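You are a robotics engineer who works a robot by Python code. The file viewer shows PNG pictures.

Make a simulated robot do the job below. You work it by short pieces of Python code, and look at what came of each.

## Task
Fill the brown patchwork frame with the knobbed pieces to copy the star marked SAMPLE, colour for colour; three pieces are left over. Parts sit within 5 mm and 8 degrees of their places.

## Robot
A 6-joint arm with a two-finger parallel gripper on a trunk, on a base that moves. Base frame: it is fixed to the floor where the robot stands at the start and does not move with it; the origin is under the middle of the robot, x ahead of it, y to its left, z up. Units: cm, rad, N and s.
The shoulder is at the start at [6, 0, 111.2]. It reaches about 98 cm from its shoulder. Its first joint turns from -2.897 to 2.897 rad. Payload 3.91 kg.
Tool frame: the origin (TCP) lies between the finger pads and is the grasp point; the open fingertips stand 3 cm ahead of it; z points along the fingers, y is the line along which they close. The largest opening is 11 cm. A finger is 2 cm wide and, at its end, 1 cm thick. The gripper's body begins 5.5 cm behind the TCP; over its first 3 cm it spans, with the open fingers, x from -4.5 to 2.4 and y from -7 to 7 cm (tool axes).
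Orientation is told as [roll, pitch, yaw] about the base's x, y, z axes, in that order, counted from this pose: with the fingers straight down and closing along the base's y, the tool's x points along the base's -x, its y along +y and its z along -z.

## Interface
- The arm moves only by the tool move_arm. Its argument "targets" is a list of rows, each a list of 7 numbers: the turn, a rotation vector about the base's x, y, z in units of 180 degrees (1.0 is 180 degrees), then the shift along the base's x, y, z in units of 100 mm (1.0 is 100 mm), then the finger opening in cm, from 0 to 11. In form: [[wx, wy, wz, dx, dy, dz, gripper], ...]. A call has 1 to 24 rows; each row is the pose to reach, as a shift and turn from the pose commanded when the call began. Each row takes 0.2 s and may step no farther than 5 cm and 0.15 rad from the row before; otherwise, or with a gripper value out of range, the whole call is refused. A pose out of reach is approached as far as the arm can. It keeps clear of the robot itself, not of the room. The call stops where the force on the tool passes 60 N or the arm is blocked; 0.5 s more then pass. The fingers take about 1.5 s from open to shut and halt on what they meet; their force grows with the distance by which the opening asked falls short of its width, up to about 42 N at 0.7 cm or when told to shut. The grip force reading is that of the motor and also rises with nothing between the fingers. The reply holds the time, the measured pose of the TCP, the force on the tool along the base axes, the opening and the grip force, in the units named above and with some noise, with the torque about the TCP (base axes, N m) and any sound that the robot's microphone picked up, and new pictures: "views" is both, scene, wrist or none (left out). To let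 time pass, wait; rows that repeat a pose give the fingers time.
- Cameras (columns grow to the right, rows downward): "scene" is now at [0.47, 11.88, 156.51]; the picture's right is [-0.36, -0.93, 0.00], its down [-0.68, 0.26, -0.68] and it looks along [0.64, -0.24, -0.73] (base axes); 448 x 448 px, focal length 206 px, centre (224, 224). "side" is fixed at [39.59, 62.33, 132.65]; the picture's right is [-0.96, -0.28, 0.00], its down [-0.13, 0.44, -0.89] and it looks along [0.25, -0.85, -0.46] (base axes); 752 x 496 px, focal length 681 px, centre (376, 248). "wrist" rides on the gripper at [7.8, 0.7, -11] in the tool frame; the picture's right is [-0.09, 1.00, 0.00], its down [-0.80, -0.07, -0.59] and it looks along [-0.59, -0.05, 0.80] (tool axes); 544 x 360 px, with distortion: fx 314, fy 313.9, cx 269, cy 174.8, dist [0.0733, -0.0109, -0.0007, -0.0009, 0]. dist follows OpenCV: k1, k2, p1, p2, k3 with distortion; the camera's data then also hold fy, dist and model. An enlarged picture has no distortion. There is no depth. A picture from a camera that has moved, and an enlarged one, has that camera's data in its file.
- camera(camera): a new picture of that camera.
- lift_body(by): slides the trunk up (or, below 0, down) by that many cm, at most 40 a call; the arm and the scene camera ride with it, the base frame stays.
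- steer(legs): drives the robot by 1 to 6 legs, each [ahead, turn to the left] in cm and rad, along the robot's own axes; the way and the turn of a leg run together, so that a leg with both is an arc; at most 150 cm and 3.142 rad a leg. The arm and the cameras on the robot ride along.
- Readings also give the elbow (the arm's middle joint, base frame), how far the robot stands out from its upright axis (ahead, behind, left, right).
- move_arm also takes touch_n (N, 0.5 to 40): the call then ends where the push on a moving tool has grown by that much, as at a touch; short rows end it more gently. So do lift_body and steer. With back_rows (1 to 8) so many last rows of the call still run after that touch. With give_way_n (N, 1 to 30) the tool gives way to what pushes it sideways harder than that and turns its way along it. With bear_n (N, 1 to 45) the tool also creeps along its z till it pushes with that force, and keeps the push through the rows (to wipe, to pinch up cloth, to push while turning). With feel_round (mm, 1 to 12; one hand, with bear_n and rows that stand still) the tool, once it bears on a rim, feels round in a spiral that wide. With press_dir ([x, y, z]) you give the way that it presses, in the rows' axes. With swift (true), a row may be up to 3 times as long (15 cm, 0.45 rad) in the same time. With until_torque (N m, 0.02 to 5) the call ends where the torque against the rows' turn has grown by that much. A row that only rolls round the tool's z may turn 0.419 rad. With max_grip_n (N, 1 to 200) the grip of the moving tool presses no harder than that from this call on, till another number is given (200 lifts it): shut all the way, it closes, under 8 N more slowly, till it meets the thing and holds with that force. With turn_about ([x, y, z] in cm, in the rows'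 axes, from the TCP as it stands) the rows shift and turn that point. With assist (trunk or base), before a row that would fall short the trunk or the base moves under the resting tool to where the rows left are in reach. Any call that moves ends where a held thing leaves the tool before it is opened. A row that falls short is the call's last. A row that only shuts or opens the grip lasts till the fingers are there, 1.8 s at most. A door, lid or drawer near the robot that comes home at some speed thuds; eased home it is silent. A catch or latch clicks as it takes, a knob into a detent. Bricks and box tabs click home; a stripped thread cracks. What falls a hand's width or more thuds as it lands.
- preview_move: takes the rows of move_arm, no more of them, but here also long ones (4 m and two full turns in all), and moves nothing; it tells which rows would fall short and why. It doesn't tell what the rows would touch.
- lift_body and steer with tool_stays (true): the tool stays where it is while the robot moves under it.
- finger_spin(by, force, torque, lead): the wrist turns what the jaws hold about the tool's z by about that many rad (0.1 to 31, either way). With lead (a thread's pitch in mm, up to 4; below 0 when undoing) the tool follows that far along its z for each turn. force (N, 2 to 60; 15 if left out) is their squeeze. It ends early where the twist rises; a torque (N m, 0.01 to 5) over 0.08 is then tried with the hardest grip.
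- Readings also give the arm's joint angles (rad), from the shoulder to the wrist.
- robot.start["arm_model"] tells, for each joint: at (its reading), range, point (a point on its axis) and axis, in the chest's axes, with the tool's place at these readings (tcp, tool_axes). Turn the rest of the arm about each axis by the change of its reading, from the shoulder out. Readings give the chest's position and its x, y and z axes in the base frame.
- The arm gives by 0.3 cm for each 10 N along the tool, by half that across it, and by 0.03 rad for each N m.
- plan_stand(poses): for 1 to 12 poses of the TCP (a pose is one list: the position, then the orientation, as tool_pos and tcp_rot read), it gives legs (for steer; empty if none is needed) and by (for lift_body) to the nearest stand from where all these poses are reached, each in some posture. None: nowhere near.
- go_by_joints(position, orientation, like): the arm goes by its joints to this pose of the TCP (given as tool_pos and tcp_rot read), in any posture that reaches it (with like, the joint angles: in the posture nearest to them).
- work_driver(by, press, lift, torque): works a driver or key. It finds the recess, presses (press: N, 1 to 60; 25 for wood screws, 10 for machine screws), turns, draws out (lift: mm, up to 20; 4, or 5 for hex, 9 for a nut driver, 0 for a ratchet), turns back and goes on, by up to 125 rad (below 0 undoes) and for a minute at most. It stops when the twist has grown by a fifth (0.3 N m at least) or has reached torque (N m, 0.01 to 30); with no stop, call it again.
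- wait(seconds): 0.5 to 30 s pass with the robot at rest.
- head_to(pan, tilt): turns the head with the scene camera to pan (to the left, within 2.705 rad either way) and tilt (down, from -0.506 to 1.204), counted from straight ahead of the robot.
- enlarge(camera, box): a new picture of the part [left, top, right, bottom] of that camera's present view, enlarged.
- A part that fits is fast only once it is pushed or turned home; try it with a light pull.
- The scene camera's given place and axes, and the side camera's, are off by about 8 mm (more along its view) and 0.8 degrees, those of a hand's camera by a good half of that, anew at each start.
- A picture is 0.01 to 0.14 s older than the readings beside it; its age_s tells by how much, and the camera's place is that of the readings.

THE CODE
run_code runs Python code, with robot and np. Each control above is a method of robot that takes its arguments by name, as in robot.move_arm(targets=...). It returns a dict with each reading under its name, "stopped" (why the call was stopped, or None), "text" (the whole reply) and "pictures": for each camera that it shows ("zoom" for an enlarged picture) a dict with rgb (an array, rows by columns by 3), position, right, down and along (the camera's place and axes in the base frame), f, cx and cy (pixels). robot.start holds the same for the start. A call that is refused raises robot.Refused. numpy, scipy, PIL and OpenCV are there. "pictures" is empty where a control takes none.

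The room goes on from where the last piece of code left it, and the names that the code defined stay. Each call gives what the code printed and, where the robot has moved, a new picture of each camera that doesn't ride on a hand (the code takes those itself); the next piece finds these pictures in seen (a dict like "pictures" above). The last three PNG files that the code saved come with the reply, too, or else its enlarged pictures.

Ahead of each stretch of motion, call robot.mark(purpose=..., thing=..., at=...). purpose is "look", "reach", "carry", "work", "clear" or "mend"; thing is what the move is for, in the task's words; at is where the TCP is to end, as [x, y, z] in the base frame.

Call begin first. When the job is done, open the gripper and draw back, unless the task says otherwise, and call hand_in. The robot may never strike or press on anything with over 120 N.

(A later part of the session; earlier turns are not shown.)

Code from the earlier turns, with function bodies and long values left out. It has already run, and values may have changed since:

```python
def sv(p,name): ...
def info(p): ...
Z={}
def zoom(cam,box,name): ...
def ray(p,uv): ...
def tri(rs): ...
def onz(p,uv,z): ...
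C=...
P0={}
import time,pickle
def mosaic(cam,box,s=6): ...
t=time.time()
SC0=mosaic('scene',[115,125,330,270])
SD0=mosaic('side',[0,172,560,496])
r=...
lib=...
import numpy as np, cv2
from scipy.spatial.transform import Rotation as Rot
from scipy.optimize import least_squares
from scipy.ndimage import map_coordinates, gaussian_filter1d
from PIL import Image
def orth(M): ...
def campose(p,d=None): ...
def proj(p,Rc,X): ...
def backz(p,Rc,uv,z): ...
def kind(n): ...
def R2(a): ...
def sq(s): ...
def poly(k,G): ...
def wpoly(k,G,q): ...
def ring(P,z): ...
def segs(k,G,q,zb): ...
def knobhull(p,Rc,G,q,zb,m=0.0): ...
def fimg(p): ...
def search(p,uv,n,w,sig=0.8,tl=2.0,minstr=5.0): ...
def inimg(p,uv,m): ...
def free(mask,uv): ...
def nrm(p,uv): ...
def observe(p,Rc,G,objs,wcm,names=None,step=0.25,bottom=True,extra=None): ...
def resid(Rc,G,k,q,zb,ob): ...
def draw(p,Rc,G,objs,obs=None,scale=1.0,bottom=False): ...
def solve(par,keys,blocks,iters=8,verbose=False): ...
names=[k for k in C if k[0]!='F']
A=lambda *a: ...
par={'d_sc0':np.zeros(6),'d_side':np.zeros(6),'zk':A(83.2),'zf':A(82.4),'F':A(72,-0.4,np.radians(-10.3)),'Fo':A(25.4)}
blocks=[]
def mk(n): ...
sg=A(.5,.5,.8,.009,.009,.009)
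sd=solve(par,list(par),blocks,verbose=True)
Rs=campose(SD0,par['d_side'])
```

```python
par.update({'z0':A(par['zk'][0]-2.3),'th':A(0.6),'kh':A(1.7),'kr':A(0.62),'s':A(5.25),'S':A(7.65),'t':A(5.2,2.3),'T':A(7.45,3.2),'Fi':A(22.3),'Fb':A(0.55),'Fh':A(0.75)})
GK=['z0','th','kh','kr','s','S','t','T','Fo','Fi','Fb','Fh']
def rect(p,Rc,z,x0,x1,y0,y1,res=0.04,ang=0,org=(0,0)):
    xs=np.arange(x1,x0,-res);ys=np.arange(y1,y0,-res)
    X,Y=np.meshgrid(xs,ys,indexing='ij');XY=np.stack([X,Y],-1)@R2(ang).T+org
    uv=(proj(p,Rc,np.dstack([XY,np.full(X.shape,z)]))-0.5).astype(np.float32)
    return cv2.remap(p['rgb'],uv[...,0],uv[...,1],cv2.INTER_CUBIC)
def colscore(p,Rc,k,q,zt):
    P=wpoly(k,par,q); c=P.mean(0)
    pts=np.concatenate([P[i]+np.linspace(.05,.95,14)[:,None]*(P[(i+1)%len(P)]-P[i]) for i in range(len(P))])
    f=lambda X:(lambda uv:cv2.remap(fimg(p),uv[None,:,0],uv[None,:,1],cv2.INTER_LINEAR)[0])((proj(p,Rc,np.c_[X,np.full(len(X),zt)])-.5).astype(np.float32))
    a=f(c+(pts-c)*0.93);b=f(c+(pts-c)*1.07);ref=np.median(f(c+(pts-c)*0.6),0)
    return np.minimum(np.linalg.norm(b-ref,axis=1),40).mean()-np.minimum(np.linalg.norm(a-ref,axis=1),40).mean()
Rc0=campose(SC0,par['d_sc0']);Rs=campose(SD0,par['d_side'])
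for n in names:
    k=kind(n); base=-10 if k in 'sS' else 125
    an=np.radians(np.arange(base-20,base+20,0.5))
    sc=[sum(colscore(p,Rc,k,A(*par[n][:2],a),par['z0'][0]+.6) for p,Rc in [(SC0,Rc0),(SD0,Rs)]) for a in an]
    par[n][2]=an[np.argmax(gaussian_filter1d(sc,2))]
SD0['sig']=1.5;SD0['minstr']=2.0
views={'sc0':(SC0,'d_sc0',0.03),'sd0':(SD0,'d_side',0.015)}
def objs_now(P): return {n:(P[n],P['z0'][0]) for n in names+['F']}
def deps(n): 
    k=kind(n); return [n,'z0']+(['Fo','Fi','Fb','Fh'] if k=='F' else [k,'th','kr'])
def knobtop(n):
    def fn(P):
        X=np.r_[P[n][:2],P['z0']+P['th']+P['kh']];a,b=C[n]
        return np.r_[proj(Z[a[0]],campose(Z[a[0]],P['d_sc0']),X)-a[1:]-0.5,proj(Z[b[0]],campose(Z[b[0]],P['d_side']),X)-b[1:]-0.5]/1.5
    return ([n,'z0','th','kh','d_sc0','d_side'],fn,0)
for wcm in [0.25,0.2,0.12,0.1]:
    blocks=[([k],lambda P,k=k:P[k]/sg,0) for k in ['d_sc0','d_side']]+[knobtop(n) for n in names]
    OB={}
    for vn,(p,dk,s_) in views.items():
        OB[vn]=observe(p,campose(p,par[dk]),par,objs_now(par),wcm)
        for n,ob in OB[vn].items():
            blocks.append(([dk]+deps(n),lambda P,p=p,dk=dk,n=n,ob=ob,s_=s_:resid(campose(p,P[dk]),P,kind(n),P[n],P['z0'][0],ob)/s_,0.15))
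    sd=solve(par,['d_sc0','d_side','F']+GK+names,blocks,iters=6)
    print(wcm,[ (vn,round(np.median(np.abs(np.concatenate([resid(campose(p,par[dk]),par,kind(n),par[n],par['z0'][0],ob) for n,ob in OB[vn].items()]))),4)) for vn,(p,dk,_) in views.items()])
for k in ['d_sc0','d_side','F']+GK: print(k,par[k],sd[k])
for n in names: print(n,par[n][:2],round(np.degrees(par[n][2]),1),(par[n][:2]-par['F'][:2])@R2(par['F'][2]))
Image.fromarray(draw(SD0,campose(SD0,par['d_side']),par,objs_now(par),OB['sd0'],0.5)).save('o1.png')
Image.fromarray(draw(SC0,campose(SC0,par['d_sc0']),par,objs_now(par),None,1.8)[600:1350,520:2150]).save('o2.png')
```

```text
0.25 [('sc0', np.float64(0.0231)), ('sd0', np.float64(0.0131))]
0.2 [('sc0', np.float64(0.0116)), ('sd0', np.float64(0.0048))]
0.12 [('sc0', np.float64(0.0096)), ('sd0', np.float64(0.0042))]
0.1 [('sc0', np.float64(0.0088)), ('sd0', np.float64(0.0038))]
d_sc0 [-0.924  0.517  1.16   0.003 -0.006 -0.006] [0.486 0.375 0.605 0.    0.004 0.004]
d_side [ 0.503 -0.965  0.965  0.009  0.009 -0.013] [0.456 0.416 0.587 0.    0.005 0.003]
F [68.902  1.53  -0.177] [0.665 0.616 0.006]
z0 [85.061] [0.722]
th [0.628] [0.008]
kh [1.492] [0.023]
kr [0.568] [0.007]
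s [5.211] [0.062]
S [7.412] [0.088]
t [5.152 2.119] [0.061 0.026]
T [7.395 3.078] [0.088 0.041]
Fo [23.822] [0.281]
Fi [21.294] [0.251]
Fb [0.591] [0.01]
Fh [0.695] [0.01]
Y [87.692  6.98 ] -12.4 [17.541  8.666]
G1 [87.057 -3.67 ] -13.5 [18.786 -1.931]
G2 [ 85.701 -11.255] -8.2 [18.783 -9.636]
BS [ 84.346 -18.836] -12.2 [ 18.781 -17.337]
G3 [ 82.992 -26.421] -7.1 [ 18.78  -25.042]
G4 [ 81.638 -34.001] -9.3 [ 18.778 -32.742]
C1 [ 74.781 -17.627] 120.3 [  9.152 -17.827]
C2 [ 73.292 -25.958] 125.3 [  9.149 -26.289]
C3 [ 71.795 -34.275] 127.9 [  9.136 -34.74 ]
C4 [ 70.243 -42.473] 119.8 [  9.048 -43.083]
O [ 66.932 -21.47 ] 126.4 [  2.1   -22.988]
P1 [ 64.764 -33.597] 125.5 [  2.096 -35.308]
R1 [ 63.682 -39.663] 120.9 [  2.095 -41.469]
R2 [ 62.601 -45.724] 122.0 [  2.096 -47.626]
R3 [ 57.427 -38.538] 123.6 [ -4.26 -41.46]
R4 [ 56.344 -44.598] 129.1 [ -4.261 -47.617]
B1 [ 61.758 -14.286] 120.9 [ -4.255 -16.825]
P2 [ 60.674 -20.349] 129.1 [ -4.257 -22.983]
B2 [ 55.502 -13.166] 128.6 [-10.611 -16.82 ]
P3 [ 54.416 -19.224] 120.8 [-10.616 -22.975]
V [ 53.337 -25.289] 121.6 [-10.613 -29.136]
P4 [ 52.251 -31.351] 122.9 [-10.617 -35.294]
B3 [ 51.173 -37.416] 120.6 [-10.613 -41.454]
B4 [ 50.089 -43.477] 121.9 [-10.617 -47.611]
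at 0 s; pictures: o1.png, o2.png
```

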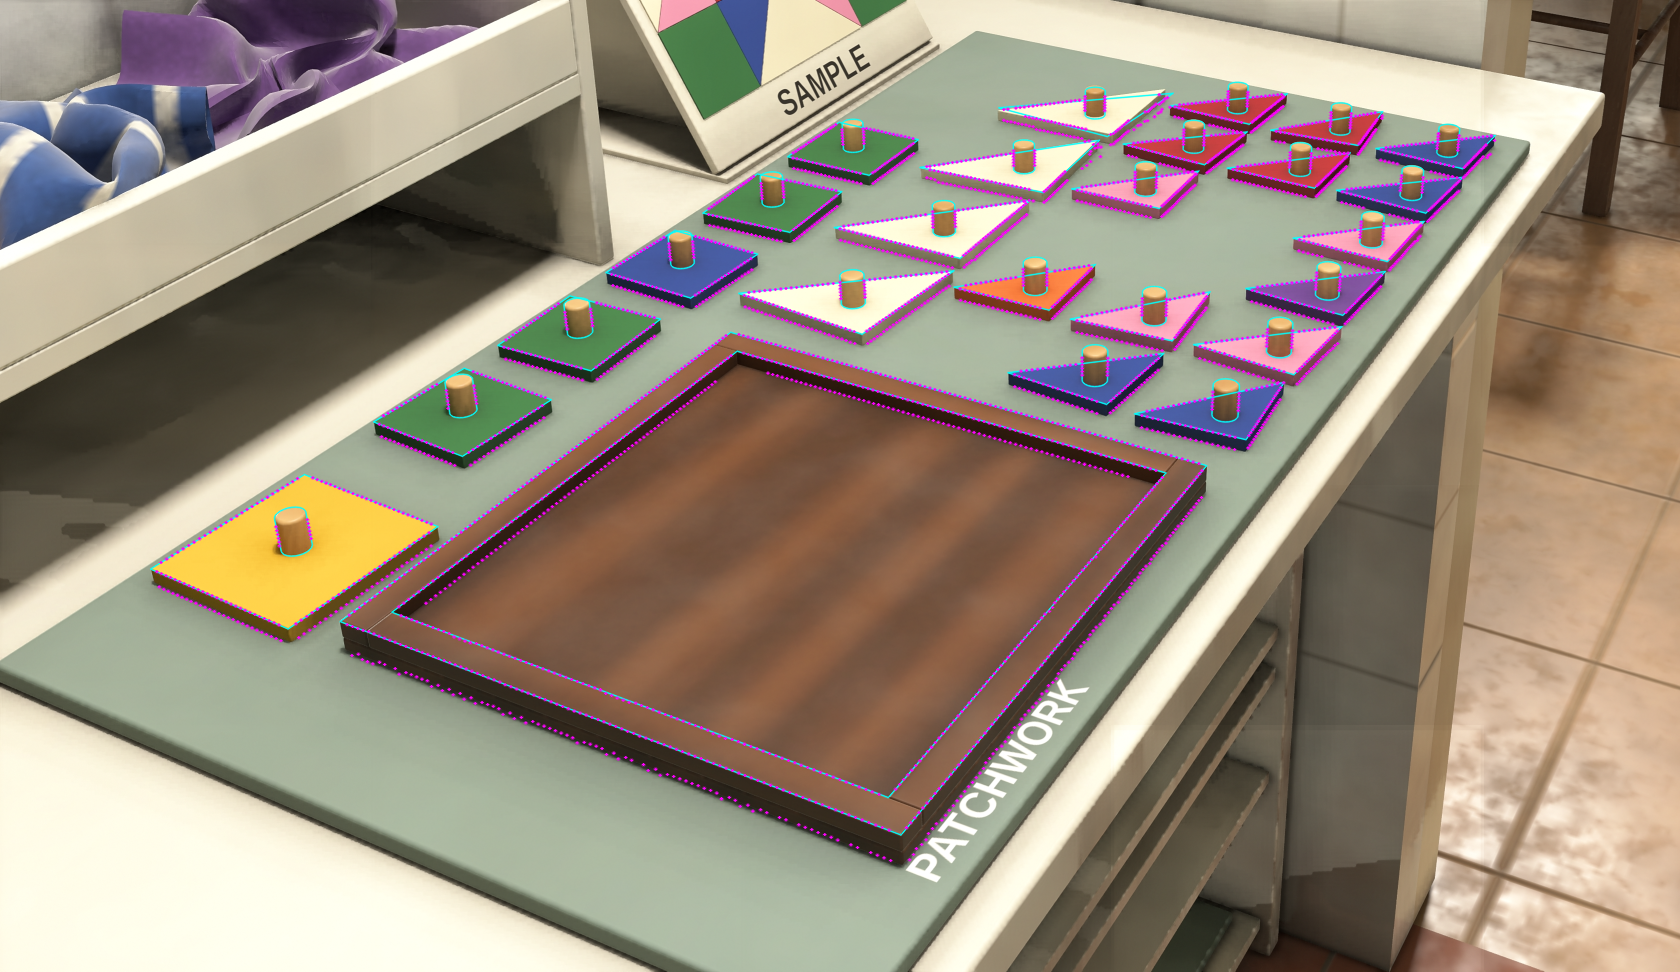

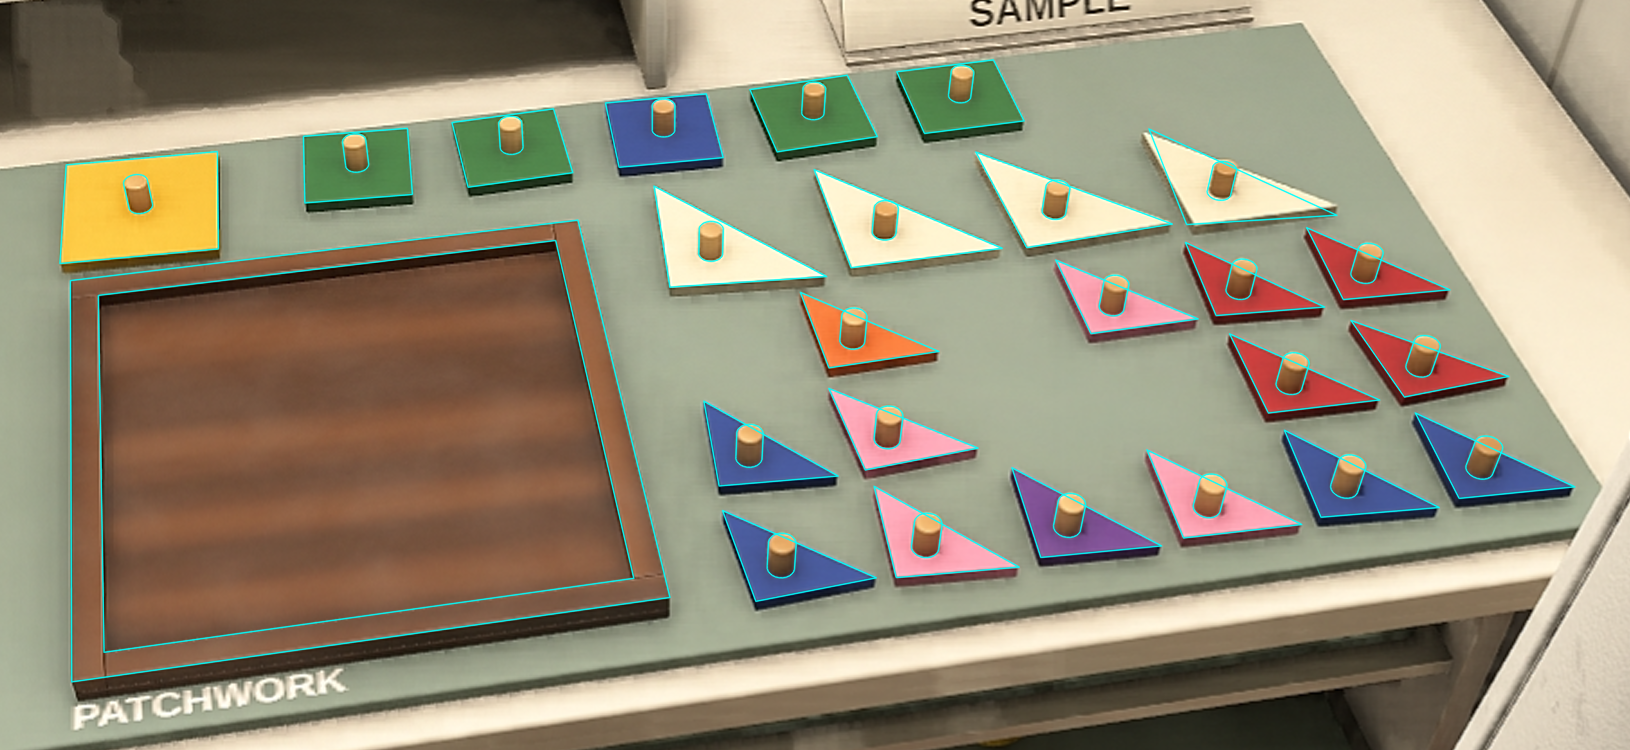

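```python
def edgeblock(p,dk,n,ob,s_,w=0.15):
    d0=np.linalg.norm(np.r_[par[n][:2],par['z0']]-campose(p,par[dk])[1])
    def fn(P):
        Rc=campose(p,P[dk]); d=np.linalg.norm(np.r_[P[n][:2],P['z0']]-Rc[1])
        return resid(Rc,P,kind(n),P[n],P['z0'][0],ob)*d0/d/s_
    return ([dk]+deps(n),fn,w)
par['C4']=A(*(par['F'][:2]+R2(par['F'][2])@A(9.15,-43.2)),np.radians(126))
for wcm in [0.25,0.2,0.12,0.1]:
    blocks=[([k],lambda P,k=k:P[k]/sg,0) for k in ['d_sc0','d_side']]+[knobtop(n) for n in names]
    OB={}
    for vn,(p,dk,s_) in views.items():
        OB[vn]=observe(p,campose(p,par[dk]),par,objs_now(par),wcm)
        for n,ob in OB[vn].items(): blocks.append(edgeblock(p,dk,n,ob,s_))
    sd=solve(par,['d_sc0','d_side','F']+GK+names,blocks,iters=8)
    print(wcm,[ (vn,round(np.median(np.abs(np.concatenate([resid(campose(p,par[dk]),par,kind(n),par[n],par['z0'][0],ob) for n,ob in OB[vn].items()]))),4)) for vn,(p,dk,_) in views.items()])
base_blocks=blocks
for k in ['d_sc0','d_side','F']+GK: print(k,par[k],sd[k])
for n in ['C1','C2','C3','C4','Y','G4','B2','B4']: print(n,par[n][:2],round(np.degrees(par[n][2]),1),(par[n][:2]-par['F'][:2])@R2(par['F'][2]))
Rc0=campose(SC0,par['d_sc0']);Rs=campose(SD0,par['d_side'])
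tof=lambda X:np.r_[(X[:2]-par['F'][:2])@R2(par['F'][2]),X[2]-par['z0'][0]]
for nm,uv in {'shelf foot R':(655,381),'shelf foot L':(127,441),'table near L':(59,812),'table near R':(1150,650),'card L':(758,364),'card R':(984,340),'wall far R':(1036,233),'wall R':(1235,500)}.items():
    X=backz(SC0,Rc0,A(*uv),par['z0'][0]-0.3); print(nm,X,tof(X))
Xf=backz(SC0,Rc0,A(655,381),par['z0'][0]-0.3)
for h in range(10,24,2): print(h,proj(SC0,Rc0,Xf+[0,0,h]))
zoom('side',[600,0,752,135],'g1')
zoom('wrist',[0,0,544,360],'g2')
zoom('scene',[110,220,338,448],'g3')
```

```text
0.25 [('sc0', np.float64(0.009)), ('sd0', np.float64(0.0038))]
0.2 [('sc0', np.float64(0.0086)), ('sd0', np.float64(0.0038))]
0.12 [('sc0', np.float64(0.0086)), ('sd0', np.float64(0.0037))]
0.1 [('sc0', np.float64(0.0084)), ('sd0', np.float64(0.0038))]
d_sc0 [ 0.025  0.504  0.053  0.003 -0.006 -0.006] [0.49  0.376 0.61  0.    0.004 0.004]
d_side [-0.298 -0.408  0.017  0.009  0.009 -0.013] [0.459 0.417 0.591 0.    0.005 0.003]
F [70.532  0.464 -0.176] [0.674 0.624 0.006]
z0 [83.113] [0.731]
th [0.654] [0.008]
kh [1.549] [0.024]
kr [0.591] [0.007]
s [5.416] [0.063]
S [7.704] [0.089]
t [5.354 2.202] [0.062 0.027]
T [7.688 3.168] [0.09  0.041]
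Fo [24.76] [0.286]
Fi [22.135] [0.256]
Fb [0.613] [0.01]
Fh [0.723] [0.01]
C1 [ 76.628 -19.42 ] 120.3 [  9.492 -18.504]
C2 [ 75.081 -28.081] 125.3 [  9.49  -27.302]
C3 [ 73.538 -36.752] 128.7 [  9.493 -36.11 ]
C4 [ 71.99  -45.417] 125.8 [  9.49  -44.912]
Y [90.06   6.132] -12.4 [18.23   9.009]
G4 [ 83.773 -36.467] -9.3 [ 19.519 -34.032]
B2 [ 56.604 -14.809] 128.6 [-11.03  -17.481]
B4 [ 50.981 -46.319] 122.0 [-11.034 -49.488]
shelf foot R [ 91.397 -22.254  82.813] [ 24.529 -18.701  -0.3  ]
shelf foot L [99.988 26.647 82.813] [24.401 30.949 -0.3  ]
table near L [59.707 34.171 82.813] [-16.575  31.284  -0.3  ]
table near R [ 45.495 -46.434  82.813] [-16.414 -50.565  -0.3  ]
card L [ 90.407 -32.772  82.813] [ 25.401 -29.23   -0.3  ]
card R [ 86.096 -55.839  82.813] [ 25.207 -52.696  -0.3  ]
wall far R [101.948 -72.041  82.813] [ 43.658 -65.863  -0.3  ]
wall R [ 57.464 -63.999  82.813] [ -1.548 -65.756  -0.3  ]
10 [655.059 292.44 ]
12 [655.072 273.339]
14 [655.085 253.733]
16 [655.099 233.599]
18 [655.113 212.918]
20 [655.127 191.667]
22 [655.142 169.821]
g1 2503.4 -629.5 911.2 (496, 752, 3)
g2 319.4 268.6 174.0 (358, 544, 3)
g3 403.9 224.0 7.9 (448, 448, 3)
at 0 s; pictures: g1.png, g2.png, g3.png
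```

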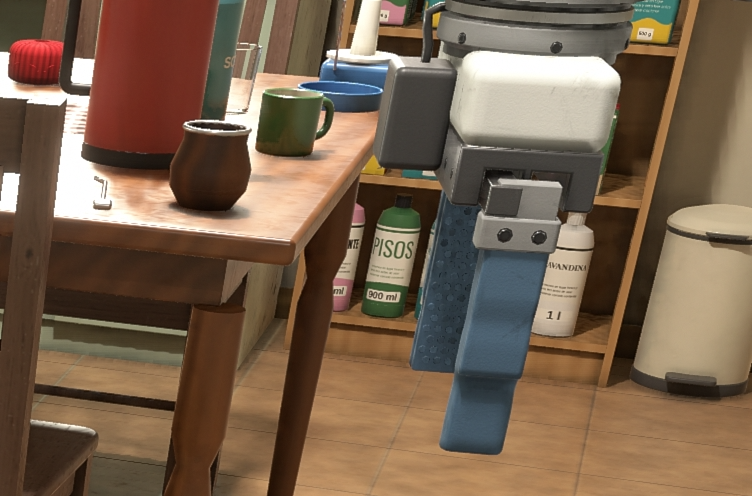

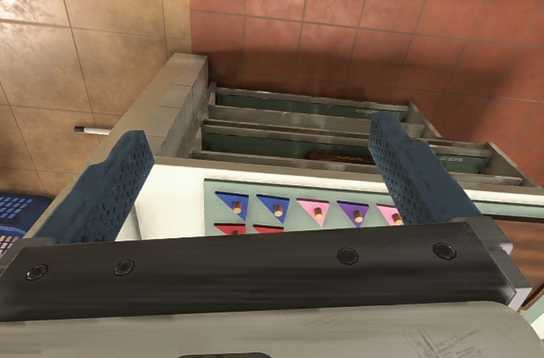

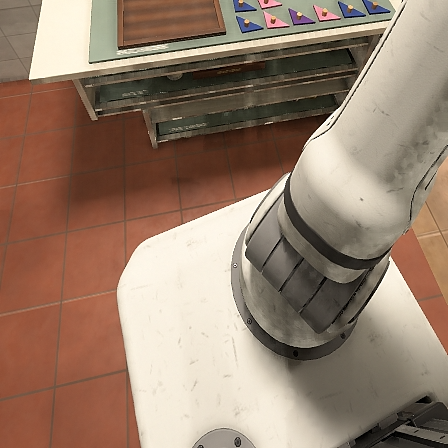

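```python
W0=mosaic('wrist',[0,60,544,300],s=3)
print(W0['tiles'],W0['rgb'].shape)
R0=np.diag([-1.,1,-1])
def toolR(rpy): return Rot.from_euler('xyz',rpy).as_matrix()@R0
Rw,cw=campose(W0); Rt=toolR(robot.start['tcp_rot']); pt=np.array(robot.start['tool_pos'])
print(Rt.T@Rw, Rt.T@(cw-pt), repr(robot.start['tool_pos']), repr(robot.start['tcp_rot']))
im=W0['rgb'].copy()
for sy in (1,-1):
    X=np.array([[1,5.5*sy,3],[-1,5.5*sy,3],[-1,6.5*sy,3],[1,6.5*sy,3]])@Rt.T+pt
    cv2.polylines(im,[proj(W0,(Rw,cw),X).astype(np.int32)],True,(0,255,255),1)
Image.fromarray(im).save('o1.png')
zoom('wrist',[85,115,205,195],'fl');zoom('wrist',[340,100,460,180],'fr')
```

```text
Traceback (most recent call last):
  File "code9", line 2, in <module>
    W0=mosaic('wrist',[0,60,544,300],s=3)
  File "code5", line 21, in mosaic
    acc+=cv2.warpAffine(z['rgb'].astype(np.float32)*w[...,None],M,(OW,OH));wt+=cv2.warpAffine(w,M,(OW,OH))
                        ~~~~~~~~~~~~~~~~~~~~~~~~~~~^~~~~~~~~~~~
ValueError: operands could not be broadcast together with shapes (358,544,3) (360,544,1)
at 0 s; pictures: 053_zoom.png, 054_zoom.png, 055_zoom.png
```

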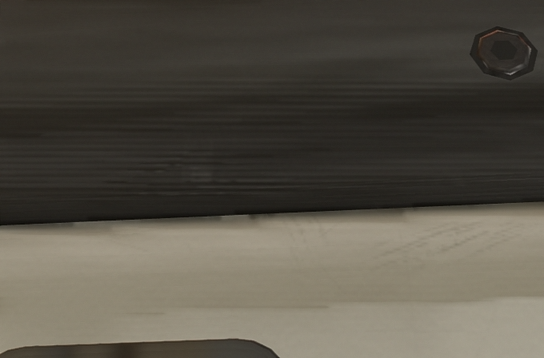

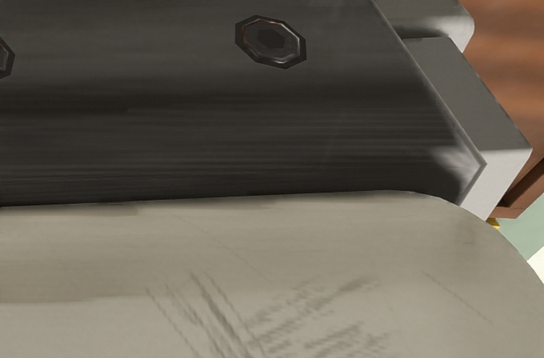

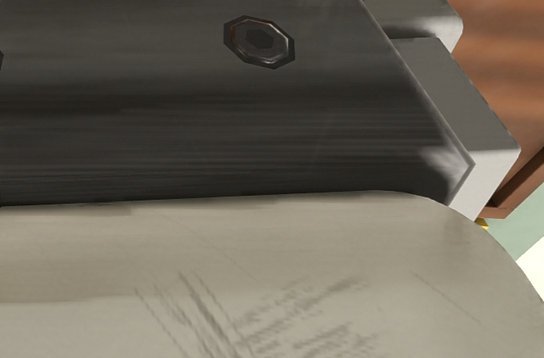

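```python
def mosaic(cam,box,s=6,ov=3):
    W,H={'scene':(448,448),'side':(752,496),'wrist':(544,358)}[cam]
    tw,th=W/s,H/s
    l,t,r_,b=box; l=max(l,0);t=max(t,0);r_=min(r_,W);b=min(b,H)
    nx=max(1,int(np.ceil((r_-l-ov)/(tw-ov)-1e-6)));ny=max(1,int(np.ceil((b-t-ov)/(th-ov)-1e-6)))
    xs=np.linspace(l,r_-tw,nx) if nx>1 else [np.clip((l+r_-tw)/2,0,W-tw)]
    ys=np.linspace(t,b-th,ny) if ny>1 else [np.clip((t+b-th)/2,0,H-th)]
    tiles=[robot.enlarge(camera=cam,box=[float(x0),float(y0),float(min(W,x0+tw)),float(min(H,y0+th))])['pictures']['zoom'] for y0 in ys for x0 in xs]
    f=tiles[0]['f'];cx=tiles[0]['cx'];cy=tiles[0]['cy']
    OW=int(max(cx+(z['rgb'].shape[1]-z['cx'])*f/z['f'] for z in tiles));OH=int(max(cy+(z['rgb'].shape[0]-z['cy'])*f/z['f'] for z in tiles))
    acc=np.zeros((OH,OW,3),np.float32);wt=np.zeros((OH,OW),np.float32)
    for z in tiles:
        h_,w_=z['rgb'].shape[:2]
        w=np.minimum.outer(np.minimum(np.arange(h_),np.arange(h_)[::-1]),np.minimum(np.arange(w_),np.arange(w_)[::-1])).astype(np.float32).clip(0,20)+0.01
        k=f/z['f']
        M=np.array([[k,0,cx-k*z['cx']+0.5*(k-1)],[0,k,cy-k*z['cy']+0.5*(k-1)]])
        acc+=cv2.warpAffine(z['rgb'].astype(np.float32)*w[...,None],M,(OW,OH));wt+=cv2.warpAffine(w,M,(OW,OH))
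    out=dict(tiles[0]);out['rgb']=np.clip(acc/np.maximum(wt,1e-9)[...,None]+0.5,0,255).astype(np.uint8)
    out['mask']=cv2.dilate((wt<1e-4).astype(np.uint8),np.ones((13,13),np.uint8))
    for k in ['position','right','down','along']: out[k]=np.mean([z[k] for z in tiles],0)
    out['tiles']=[(z['f'],z['cx'],z['cy']) for z in tiles]
    return out
W0=mosaic('wrist',[0,60,544,290],s=3,ov=8)
print(W0['tiles'],W0['rgb'].shape)
R0=np.diag([-1.,1,-1])
def toolR(rpy): return Rot.from_euler('xyz',rpy).as_matrix()@R0
Rw,cw=campose(W0); Rt=toolR(robot.start['tcp_rot']); pt=np.array(robot.start['tool_pos'])
print(Rt.T@Rw, Rt.T@(cw-pt), repr(robot.start['tool_pos']), repr(robot.start['tcp_rot']))
im=W0['rgb'].copy()
for sy in (1,-1):
    X=np.array([[1,5.5*sy,3],[-1,5.5*sy,3],[-1,6.5*sy,3],[1,6.5*sy,3]])@Rt.T+pt
    cv2.polylines(im,[proj(W0,(Rw,cw),X).astype(np.int32)],True,(0,255,255),1)
Image.fromarray(im).save('o1.png')
zoom('wrist',[85,115,205,195],'fl');zoom('wrist',[340,100,460,180],'fr')
```

```text
[(957.6, 795.4, 344.6), (953.0, 442.7, 344.6), (953.0, 82.9, 344.6), (957.6, -270.6, 344.6), (956.2, 794.8, 12.4), (951.7, 442.5, 12.3), (951.7, 83.2, 12.3), (955.6, -269.5, 12.3)] (692, 1610, 3)
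[[-0.088 -0.801 -0.592]
 [ 0.996 -0.071 -0.051]
 [-0.001 -0.594  0.804]] [  7.758   0.866 -11.12 ] [24.65, -39.87, 110.23] [-0.002, -0.001, 0.001]
fl 1415.3 819.8 267.7 (358, 544, 3)
fr 1416.7 -308.5 334.7 (358, 544, 3)
at 0 s; pictures: o1.png, fl.png, fr.png
```

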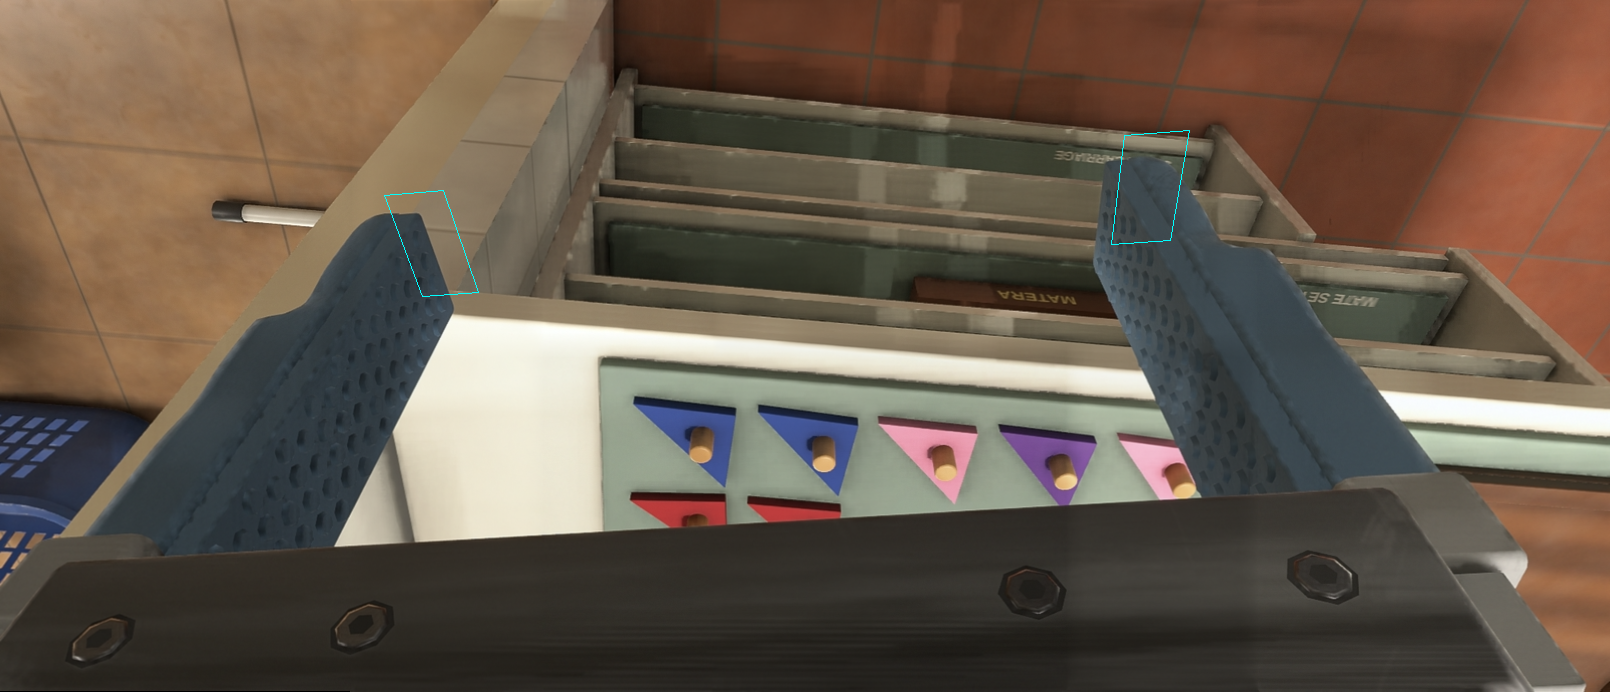

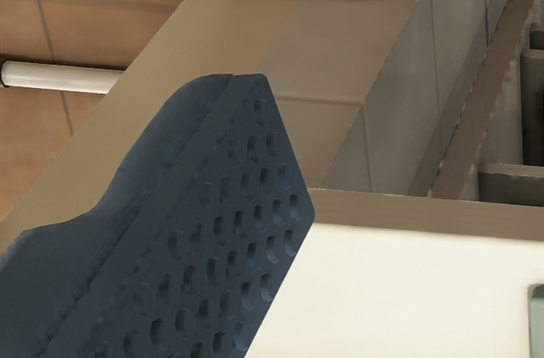

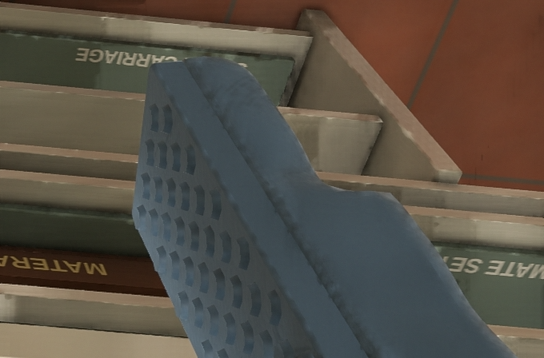

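```python
for uv in [(140,245),(270,190),(120,290)]:
    print([backz(Z['g3'],campose(Z['g3'],par['d_sc0']),A(*uv),z) for z in (95,60,30)])
poses=[[90,6.1,87.2,0,-0.17,-0.176],[83.8,-36.5,87.2,0,-0.17,-0.176],[72,-45.4,87.2,0,0,0.8],[51,-46.3,87.2,0,0,-1.5],[56.6,-14.8,87.2,0,0,0],[61,-6.3,87.2,0,-0.17,-0.176],[80,7.2,87.2,0,0,1.5],[64,10,87.2,0,0,0],[64,-48.7,92,0,0,0]]
r=robot.plan_stand(poses=poses);print(r['text'])
print(toolR([0,-0.17,0])[:,2])
```

```text
[array([17.148, 17.641, 95.   ]), array([26.881, 20.885, 60.   ]), array([35.223, 23.666, 30.   ])]
[array([17.508, -1.664, 95.   ]), array([27.447, -9.474, 60.   ]), array([ 35.966, -16.168,  30.   ])]
[array([13.102, 21.072, 95.   ]), array([20.518, 26.28 , 60.   ]), array([26.874, 30.745, 30.   ])]
legs: [[22.5, 0.0]]
by: 0.0
[ 0.169  0.    -0.986]
at 0 s; pictures: scene, side
```

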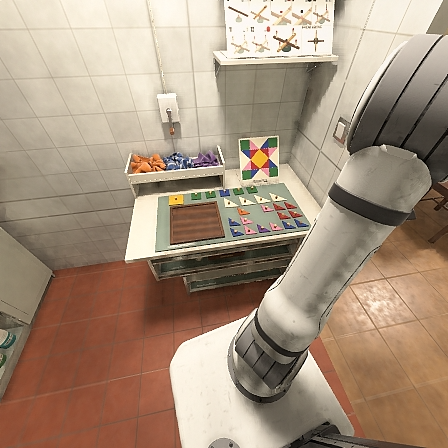

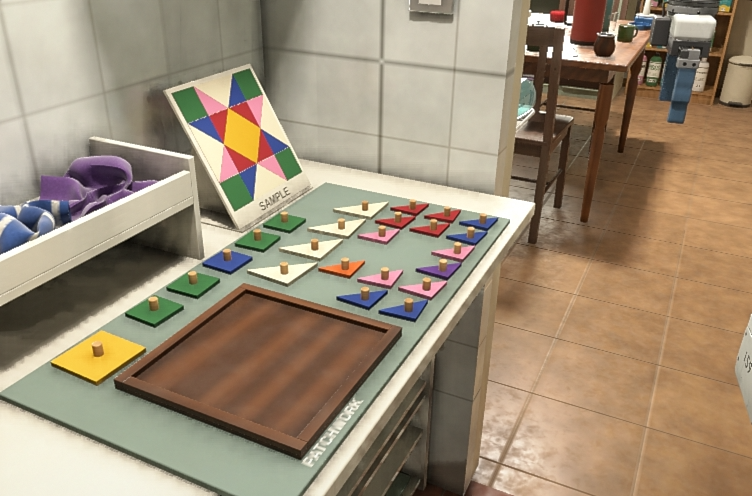

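```python
robot.mark(purpose='reach',thing='green square piece',at=[36.2,-45.2,110.3])
r=robot.steer(legs=[[19,-0.176]]);print(r['text']);r_steer=r
p=r['pictures']['scene'];print(info(p))
W1=mosaic('wrist',[0,0,544,250],s=2,ov=8);print(info(W1));sv(W1,'o1.png')
```

```text
time: 1.9
tool_pos: [36.36, -44.61, 110.25]
tcp_rot: [0.0, -0.001, -0.173]
force: [0.2, -0.5, -0.5]
moment: [-0.03, 0.01, -0.03]
finger_gap: 11.01
gripper_force: 0.0
joint angles: [1.136, 0.204, 0.0, 1.997, 0.0, 0.941, -1.136]
elbow: [28.2, -13.56, 149.74]
trunk travel left (down, up): [-53.7, 7.3]
robot x, y, heading: [19.16, -1.06, -0.173]
stands out: [29.7, 26.0, 26.3, 46.8]
chest position: [19.0, -1.18, 111.16]
chest axes: [[0.9852, -0.1714, 0.0007], [0.1714, 0.9852, 0.0001], [-0.0007, 0.0001, 1.0]]
head pan, tilt: [-0.367, 0.819]
{'position': array([ 21.49,  10.5 , 156.51]), 'right': array([-0.513, -0.858, -0.   ]), 'down': array([-0.626,  0.375, -0.684]), 'along': array([ 0.587, -0.351, -0.73 ]), 'f': 205.6, 'cx': 224.0, 'cy': 224.0, 'age_s': 0.029}
{'position': array([ 28.82, -42.57, 121.22]), 'right': array([0.256, 0.967, 0.001]), 'down': array([ 0.777, -0.206,  0.595]), 'along': array([ 0.576, -0.152, -0.803]), 'f': 642.0, 'cx': 531.6, 'cy': 349.7, 'age_s': 0.035, 'mask': array([[0, 0, 0, ..., 1, 1, 1],
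       [0, 0, 0, ..., 1, 1, 1],
       [0, 0, 0, ..., 1, 1, 1],
       ...,
       [0, 0, 0, ..., 0, 0, 0],
       [0, 0, 0, ..., 0, 0, 0],
       [0, 0, 0, ..., 0, 0, 0]], shape=(502, 1080), dtype=uint8), 'tiles': [(642.0, 531.6, 349.7), (636.1, 265.7, 348.2), (642.0, -0.4, 349.7), (632.6, 527.7, 207.3), (632.6, 265.7, 207.3), (632.6, 3.6, 207.3)]}
at 2 s; pictures: scene, side, o1.png
```

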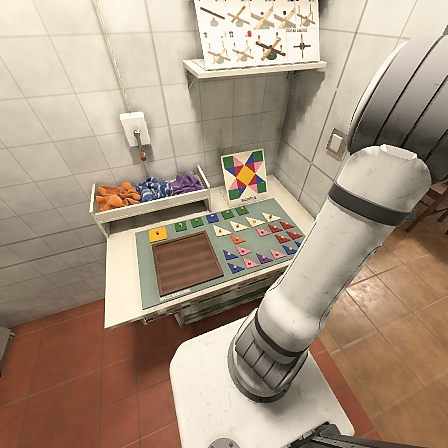

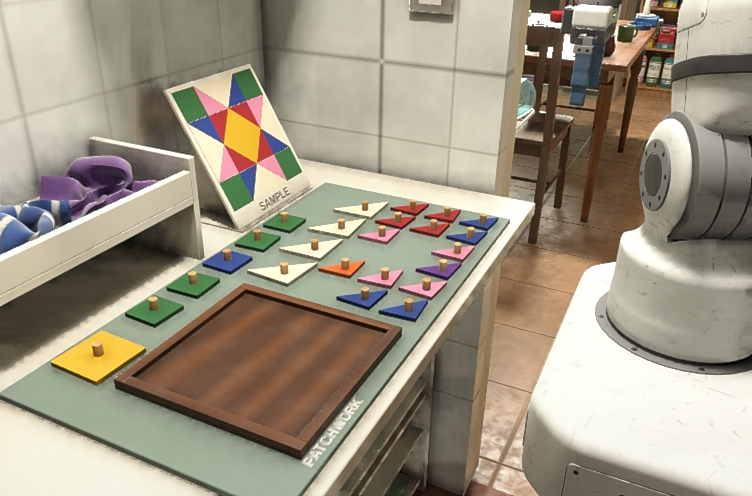

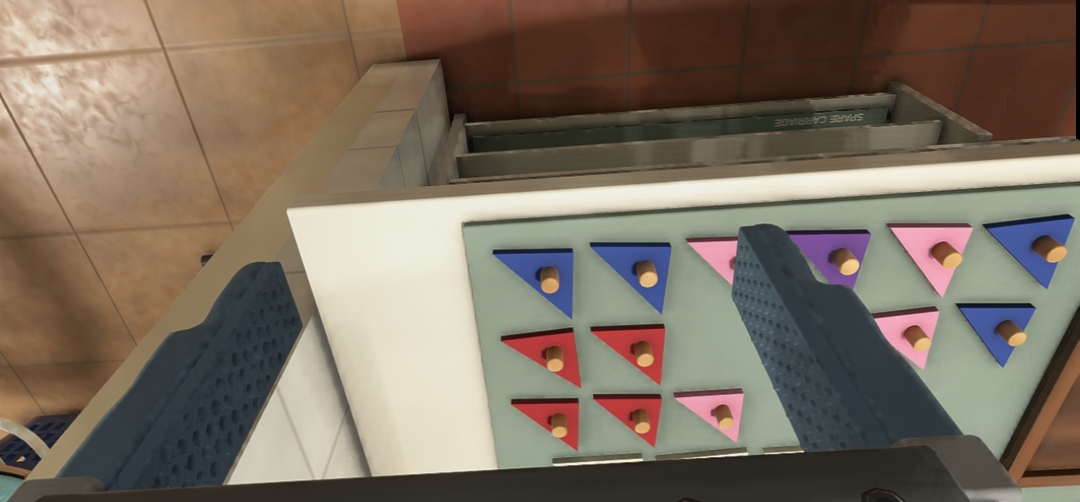

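```python
lib2=r'''
def T4(R,t): M=np.eye(4); M[:3,:3]=R; M[:3,3]=t; return M
def D4(d): return T4(Rot.from_rotvec(d[3:]).as_matrix(),d[:3])
def RC(M): return M[:3,:3],M[:3,3]
inv=np.linalg.inv
XN=T4(orth(np.array([[-0.087,-0.802,-0.591],[0.9962,-0.070,-0.0516],[0,-0.593,0.805]])),[7.8,0.7,-11.0])
def handeye(P): return XN@D4(P['he'])
def gripmask(p,gap,m=0.12):
    Rc=RC(handeye(cal)); mask=np.zeros(p['rgb'].shape[:2],np.uint8)
    def box(x,y,z):
        X=np.array([[a,b,c] for a in x for b in y for c in z]); cv2.fillConvexPoly(mask,cv2.convexHull(proj(p,Rc,X).astype(np.float32))[:,0].round().astype(np.int32),1)
    for s in (1,-1):
        box((-1-m,1+m),(s*(gap/2-m),s*(gap/2+1.05+m)),(3+m,-1))
        box((-1.1-m,1.1+m),(s*(gap/2-m),s*(gap/2+1.7+m)),(0.7+m,-5))
        box((-1.5-m,1.5+m),(s*(gap/2-0.3),s*(gap/2+2.0+m)),(-3.6,-6))
    box((-2.4,2.45+m),(-7.5,7.5),(-5.4,-7))
    return mask
def pnp(p,M0,objs,ws=(0.4,0.25,0.15,0.1),names=None,extra=None,bottom=True,prior=(1.0,0.03)):
    Q={'d':np.zeros(6)}
    for w in ws:
        ob=observe(p,RC(M0@D4(Q['d'])),par,objs,w,names=names,extra=extra,bottom=bottom,step=0.2)
        fn=lambda Q:np.concatenate([resid(RC(M0@D4(Q['d'])),par,kind(n),*objs[n],o) for n,o in ob.items()])/max(0.012,w/8)
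        sd=solve(Q,['d'],[(['d'],fn,0.2),(['d'],lambda Q:Q['d']/np.repeat(prior,3),0)],iters=6)
    r=fn(Q)*max(0.012,w/8)
    return M0@D4(Q['d']),ob,(len(r),round(float(np.median(np.abs(r))),4),round(float((np.abs(r)<0.03).mean()),2),sd['d'])
def pnp_pts(p,M0,pts):
    zk=par['z0'][0]+par['th'][0]+par['kh'][0]
    f=lambda d:np.concatenate([proj(p,RC(M0@D4(d)),np.r_[par[n][:2],zk])-uv for n,uv in pts.items()]+[d/np.repeat([2,.02],3)])
    return M0@D4(least_squares(f,np.zeros(6)).x)
def m2r(P,M):
    """model frame -> robot's base frame"""
    s=P['sim']; R=Rot.from_rotvec(s[3:6]).as_matrix(); o=np.array([70.,-15,84])
    return T4(R@M[:3,:3],o+s[:3]+(1+s[6])*R@(M[:3,3]-o))
def r2m(P,M):
    s=P['sim']; R=Rot.from_rotvec(s[3:6]).as_matrix(); o=np.array([70.,-15,84])
    return T4(R.T@M[:3,:3],o+R.T@(M[:3,3]-o-s[:3])/(1+s[6]))
def dif(Ma,Mb): return np.r_[Ma[:3,3]-Mb[:3,3],Rot.from_matrix(Ma[:3,:3]@Mb[:3,:3].T).as_rotvec()]
def read(r): return T4(toolR(r['tcp_rot']),r['tool_pos'])
def camtool(p): return T4(*campose(p))@inv(XN)
'''
open('lib2.py','w').write(lib2);exec(lib2)
cal={'he':np.zeros(6),'sim':np.zeros(7),'drv':np.zeros(3)}
FC=[('fl',(264.5,73),(1,-5.5,3)),('fl',(316,218),(-1,-5.5,3)),('fr',(149,64),(1,5.5,3)),('fr',(133,218.5),(-1,5.5,3))]
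def fingers(P): return np.concatenate([(proj(Z[z],RC(handeye(P)),A(*X))-uv)/Z[z]['f']*16/0.04 for z,uv,X in FC])
he_prior=(['he'],lambda P:P['he']/A(.3,.3,.45,.006,.006,.006),0)
solve(cal,['he'],[(['he'],fingers,0),he_prior]);print(cal['he'],fingers(cal))
W0['mask']|=gripmask(W0,11);W1['mask']|=gripmask(W1,11);W0['sig']=1.2
M0=pnp_pts(W0,T4(*campose(W0,cal['he'])),{'B4':(700,452),'B3':(823,461),'P4':(945,471),'V':(1065,479),'P3':(1184,488)})
M1=pnp_pts(W1,T4(*campose(W1,cal['he'])),{'B4':(549,285),'B3':(648,279),'V':(848,267),'P3':(951,260),'B2':(1056,254),'R4':(555,365),'R3':(645,360),'R2':(559,431),'R1':(642,426),'P1':(726,421),'P2':(920,341),'B1':(1016,337)})
MW=[]
for p,M,nm in [(W0,M0,'o1.png'),(W1,M1,'o2.png')]:
    M,ob,st=pnp(p,M,objs_now(par),ws=(0.25,0.15,0.1));print(st);MW.append(M)
    print(dif(M,T4(*campose(p,cal['he']))))
    im=draw(p,RC(M),par,objs_now(par),ob);im[p['mask']>0]//=2;Image.fromarray(im).save(nm)
print(dif(camtool(W0),read(robot.start)),dif(camtool(W1),read(r_steer)))
```

```text
[ 0.462 -0.262  0.043  0.001  0.004 -0.002] [-0.038 -0.525  0.468  0.801  0.298 -0.962 -0.527  0.691]
(455, 0.0043, 0.99, array([0.103, 0.076, 0.034, 0.002, 0.002, 0.   ]))
[ 0.83  -0.061  0.44  -0.006  0.     0.004]
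(1318, 0.0074, 0.91, array([0.012, 0.019, 0.01 , 0.   , 0.   , 0.   ]))
[ 0.94   0.11   0.569 -0.008  0.     0.004]
[ 0.055  0.168  0.128  0.001 -0.001 -0.001] [ 0.055  0.018 -0.01   0.    -0.002  0.001]
at 2 s; pictures: o1.png, o2.png
```

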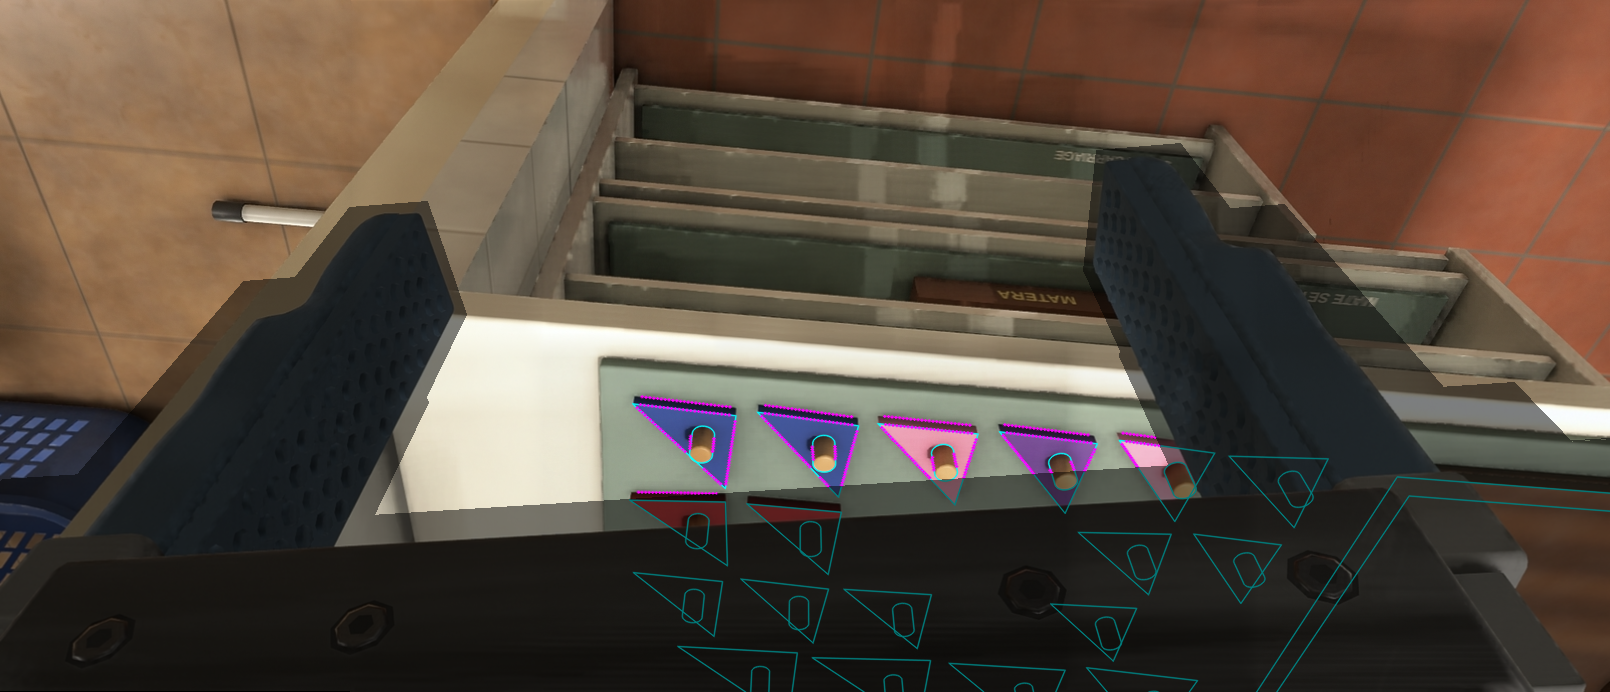

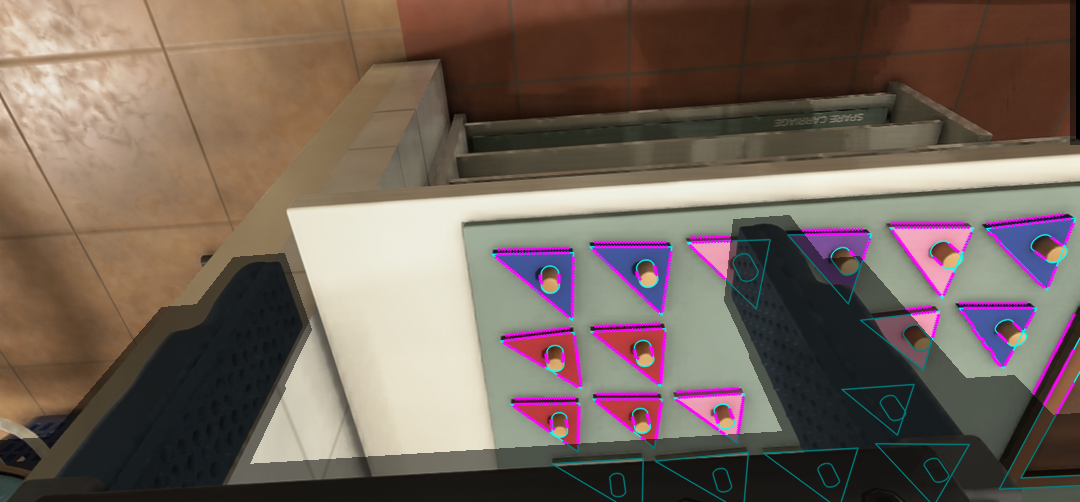

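```python
lib3=r'''
def gripboxes(gap,m=0.12):
    B=[]
    for s in (1,-1):
        B+=[((-1-m,1+m),(s*(gap/2-m),s*(gap/2+1.05+m)),(3+m,-1)),((-1.1-m,1.1+m),(s*(gap/2-m),s*(gap/2+1.55+m)),(0.6+m,-5)),((-1.35-m,1.35+m),(s*(gap/2-0.3),s*(gap/2+1.7+m)),(-4.0,-6))]
    B.append(((-2.4,2.3+m),(-7.5,7.5),(-5.7,-7)))
    return [np.array([[a,b,c] for a in x for b in y for c in z]) for x,y,z in B]
def fillhull(mask,p,Rc,X): cv2.fillConvexPoly(mask,cv2.convexHull(proj(p,Rc,X).astype(np.float32))[:,0].round().astype(np.int32),1)
def gripmask(p,gap,m=0.12,cam_in_tool=None):
    Rc=RC(handeye(cal) if cam_in_tool is None else cam_in_tool); mask=np.zeros(p['rgb'].shape[:2],np.uint8)
    for X in gripboxes(gap,m): fillhull(mask,p,Rc,X)
    if cam_in_tool is not None: fillhull(mask,p,Rc,np.array([[a,b,c] for a in (-5,4) for b in (-7,7) for c in (-6,-25)]))
    return mask
def ss(t): t=np.clip(t,0,1); return t*t*(3-2*t)
def trap(n,r):
    v=np.minimum(1,np.minimum(np.arange(n)+0.6,np.arange(n)[::-1]+0.6)/r); return np.r_[0,np.cumsum(v)/v.sum()]
def arc(Ma,Mb,ztop=None,pre=2,post=2,nv=4,turn=None,smax=4.5,wmax=0.146):
    """a flowing path: rise, travel while turning, sink. turn: the yaw to go through (for half turns)"""
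    d=Mb[:3,3]-Ma[:3,3]; Rd=Mb[:3,:3]@Ma[:3,:3].T
    if turn is None: turn=np.arctan2(Rd[1,0]-Rd[0,1],Rd[0,0]+Rd[1,1])
    rest=Rot.from_matrix(Rot.from_rotvec([0,0,-turn]).as_matrix()@Rd).as_rotvec()
    for n in range(3,60):
        h=trap(n,3.0 if n>6 else n/2); N=pre+n+post; out=[]
        for i in range(1,N+1):
            s=h[int(np.clip(i-pre,0,n))]; p=Ma[:3,3]+s*d
            if ztop is not None:
                up=ss(i/nv) if pre else s
                p[2]=Ma[2,3]+(ztop-Ma[2,3])*up+(Mb[2,3]-ztop)*ss((i-(N-nv))/nv)
            out.append(T4(Rot.from_rotvec([0,0,turn*s]).as_matrix()@Rot.from_rotvec(rest*s).as_matrix()@Ma[:3,:3],p))
        st=np.array([dif(b,a) for a,b in zip([Ma]+out[:-1],out)])
        if np.linalg.norm(st[:,:3],axis=1).max()<smax and np.linalg.norm(st[:,3:],axis=1).max()<wmax: return out
def rows(poses,gaps):
    gaps=np.broadcast_to(gaps,len(poses)); out=[]
    for M,g in zip(poses,gaps):
        d=dif(M,ST['cmd']); out.append([float(x) for x in np.r_[d[3:]/np.pi,d[:3]/10,g]])
    return out
def go(poses,gaps,**kw):
    gaps=np.broadcast_to(gaps,len(poses)); assert len(poses)<=24,len(poses)
    r=robot.move_arm(targets=rows(poses,gaps),**kw)
    ST['cmd']=poses[-1].copy(); ST['r']=r; ST['gap']=float(gaps[-1])
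    e=dif(read(r),ST['cmd'])
    print('  go',len(poses),'t',r['time'],'read-cmd',e,'F',r['force'],'gap',r['finger_gap'],r['gripper_force'],'STOPPED '+str(r['stopped']) if r['stopped'] else '')
    if r['stopped'] or np.abs(e[:3]).max()>0.7 or np.abs(e[3:]).max()>0.03:
        print(r['text']); raise RuntimeError('move did not end as planned')
    return r
def grasp_pose(q,zb,yaw,tilt=0.0):
    R=toolR([0,-tilt,yaw]); g=np.r_[q[:2],zb+par['th'][0]+0.9+0.7*abs(tilt)]
    return T4(R,g-2.4*R[:,2])
def wristpic():
    p=mosaic('wrist',[0,0,544,250],s=2,ov=8); p['mask']|=gripmask(p,ST['r']['finger_gap']); p['sig']=1.0; p['minstr']=3; return p
'''
open('lib3.py','w').write(lib3);exec(lib3)
ST={'cmd':T4(toolR([0,0,-0.1725]),[36.38,-44.60,110.30]),'r':r_steer,'gap':11.0}
LOG=[dict(cam=MW[1],read=read(r_steer),ct=camtool(W1),cmd=ST['cmd'].copy())]
def calibrate(extra=[]):
    bl=[(['he'],fingers,0),he_prior,(['sim'],lambda P:P['sim']/A(1,1,1,.001,.001,.008,.012),0)]+extra
    for L in LOG:
        bl.append((['he','sim'],lambda P,L=L:np.concatenate([dif(m2r(P,L['cam'])@inv(handeye(P)),L[k])/A(.08,.08,.08,.0015,.0015,.0015) for k in ('read','ct')]),0))
    sd=solve(cal,['he','sim'],bl); print('he',cal['he'],sd['he'],'\nsim',cal['sim'],sd['sim'])
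calibrate()
TH=par['F'][2]
Mg=m2r(cal,grasp_pose(par['G4'],par['z0'][0],TH));Mpre=Mg.copy();Mpre[2,3]+=4.0
path=arc(ST['cmd'],Mpre,ztop=Mpre[2,3]+2,pre=0,post=1)
print(len(path),np.array([M[:3,3] for M in path]))
print(robot.preview_move(targets=rows(path,2.6))['text'])
```

```text
he [ 0.572 -0.3    0.048 -0.002 -0.002 -0.005] [0.042 0.03  0.056 0.001 0.002 0.003] 
sim [-0.721 -0.197 -0.632  0.    -0.    -0.006  0.002] [0.406 0.286 0.371 0.001 0.001 0.003 0.01 ]
16 [[ 37.143 -44.472 110.007]
 [ 39.179 -44.13  109.226]
 [ 42.486 -43.575 107.957]
 [ 46.302 -42.934 106.492]
 [ 50.118 -42.294 105.028]
 [ 53.935 -41.653 103.564]
 [ 57.751 -41.012 102.099]
 [ 61.567 -40.372 100.635]
 [ 65.383 -39.731  99.17 ]
 [ 69.2   -39.09   97.706]
 [ 73.016 -38.45   96.241]
 [ 76.832 -37.809  94.777]
 [ 80.14  -37.254  93.195]
 [ 82.175 -36.912  91.727]
 [ 82.938 -36.784  90.746]
 [ 82.938 -36.784  90.434]]
every row is in reach
at 2 s; pictures: scene, side
```

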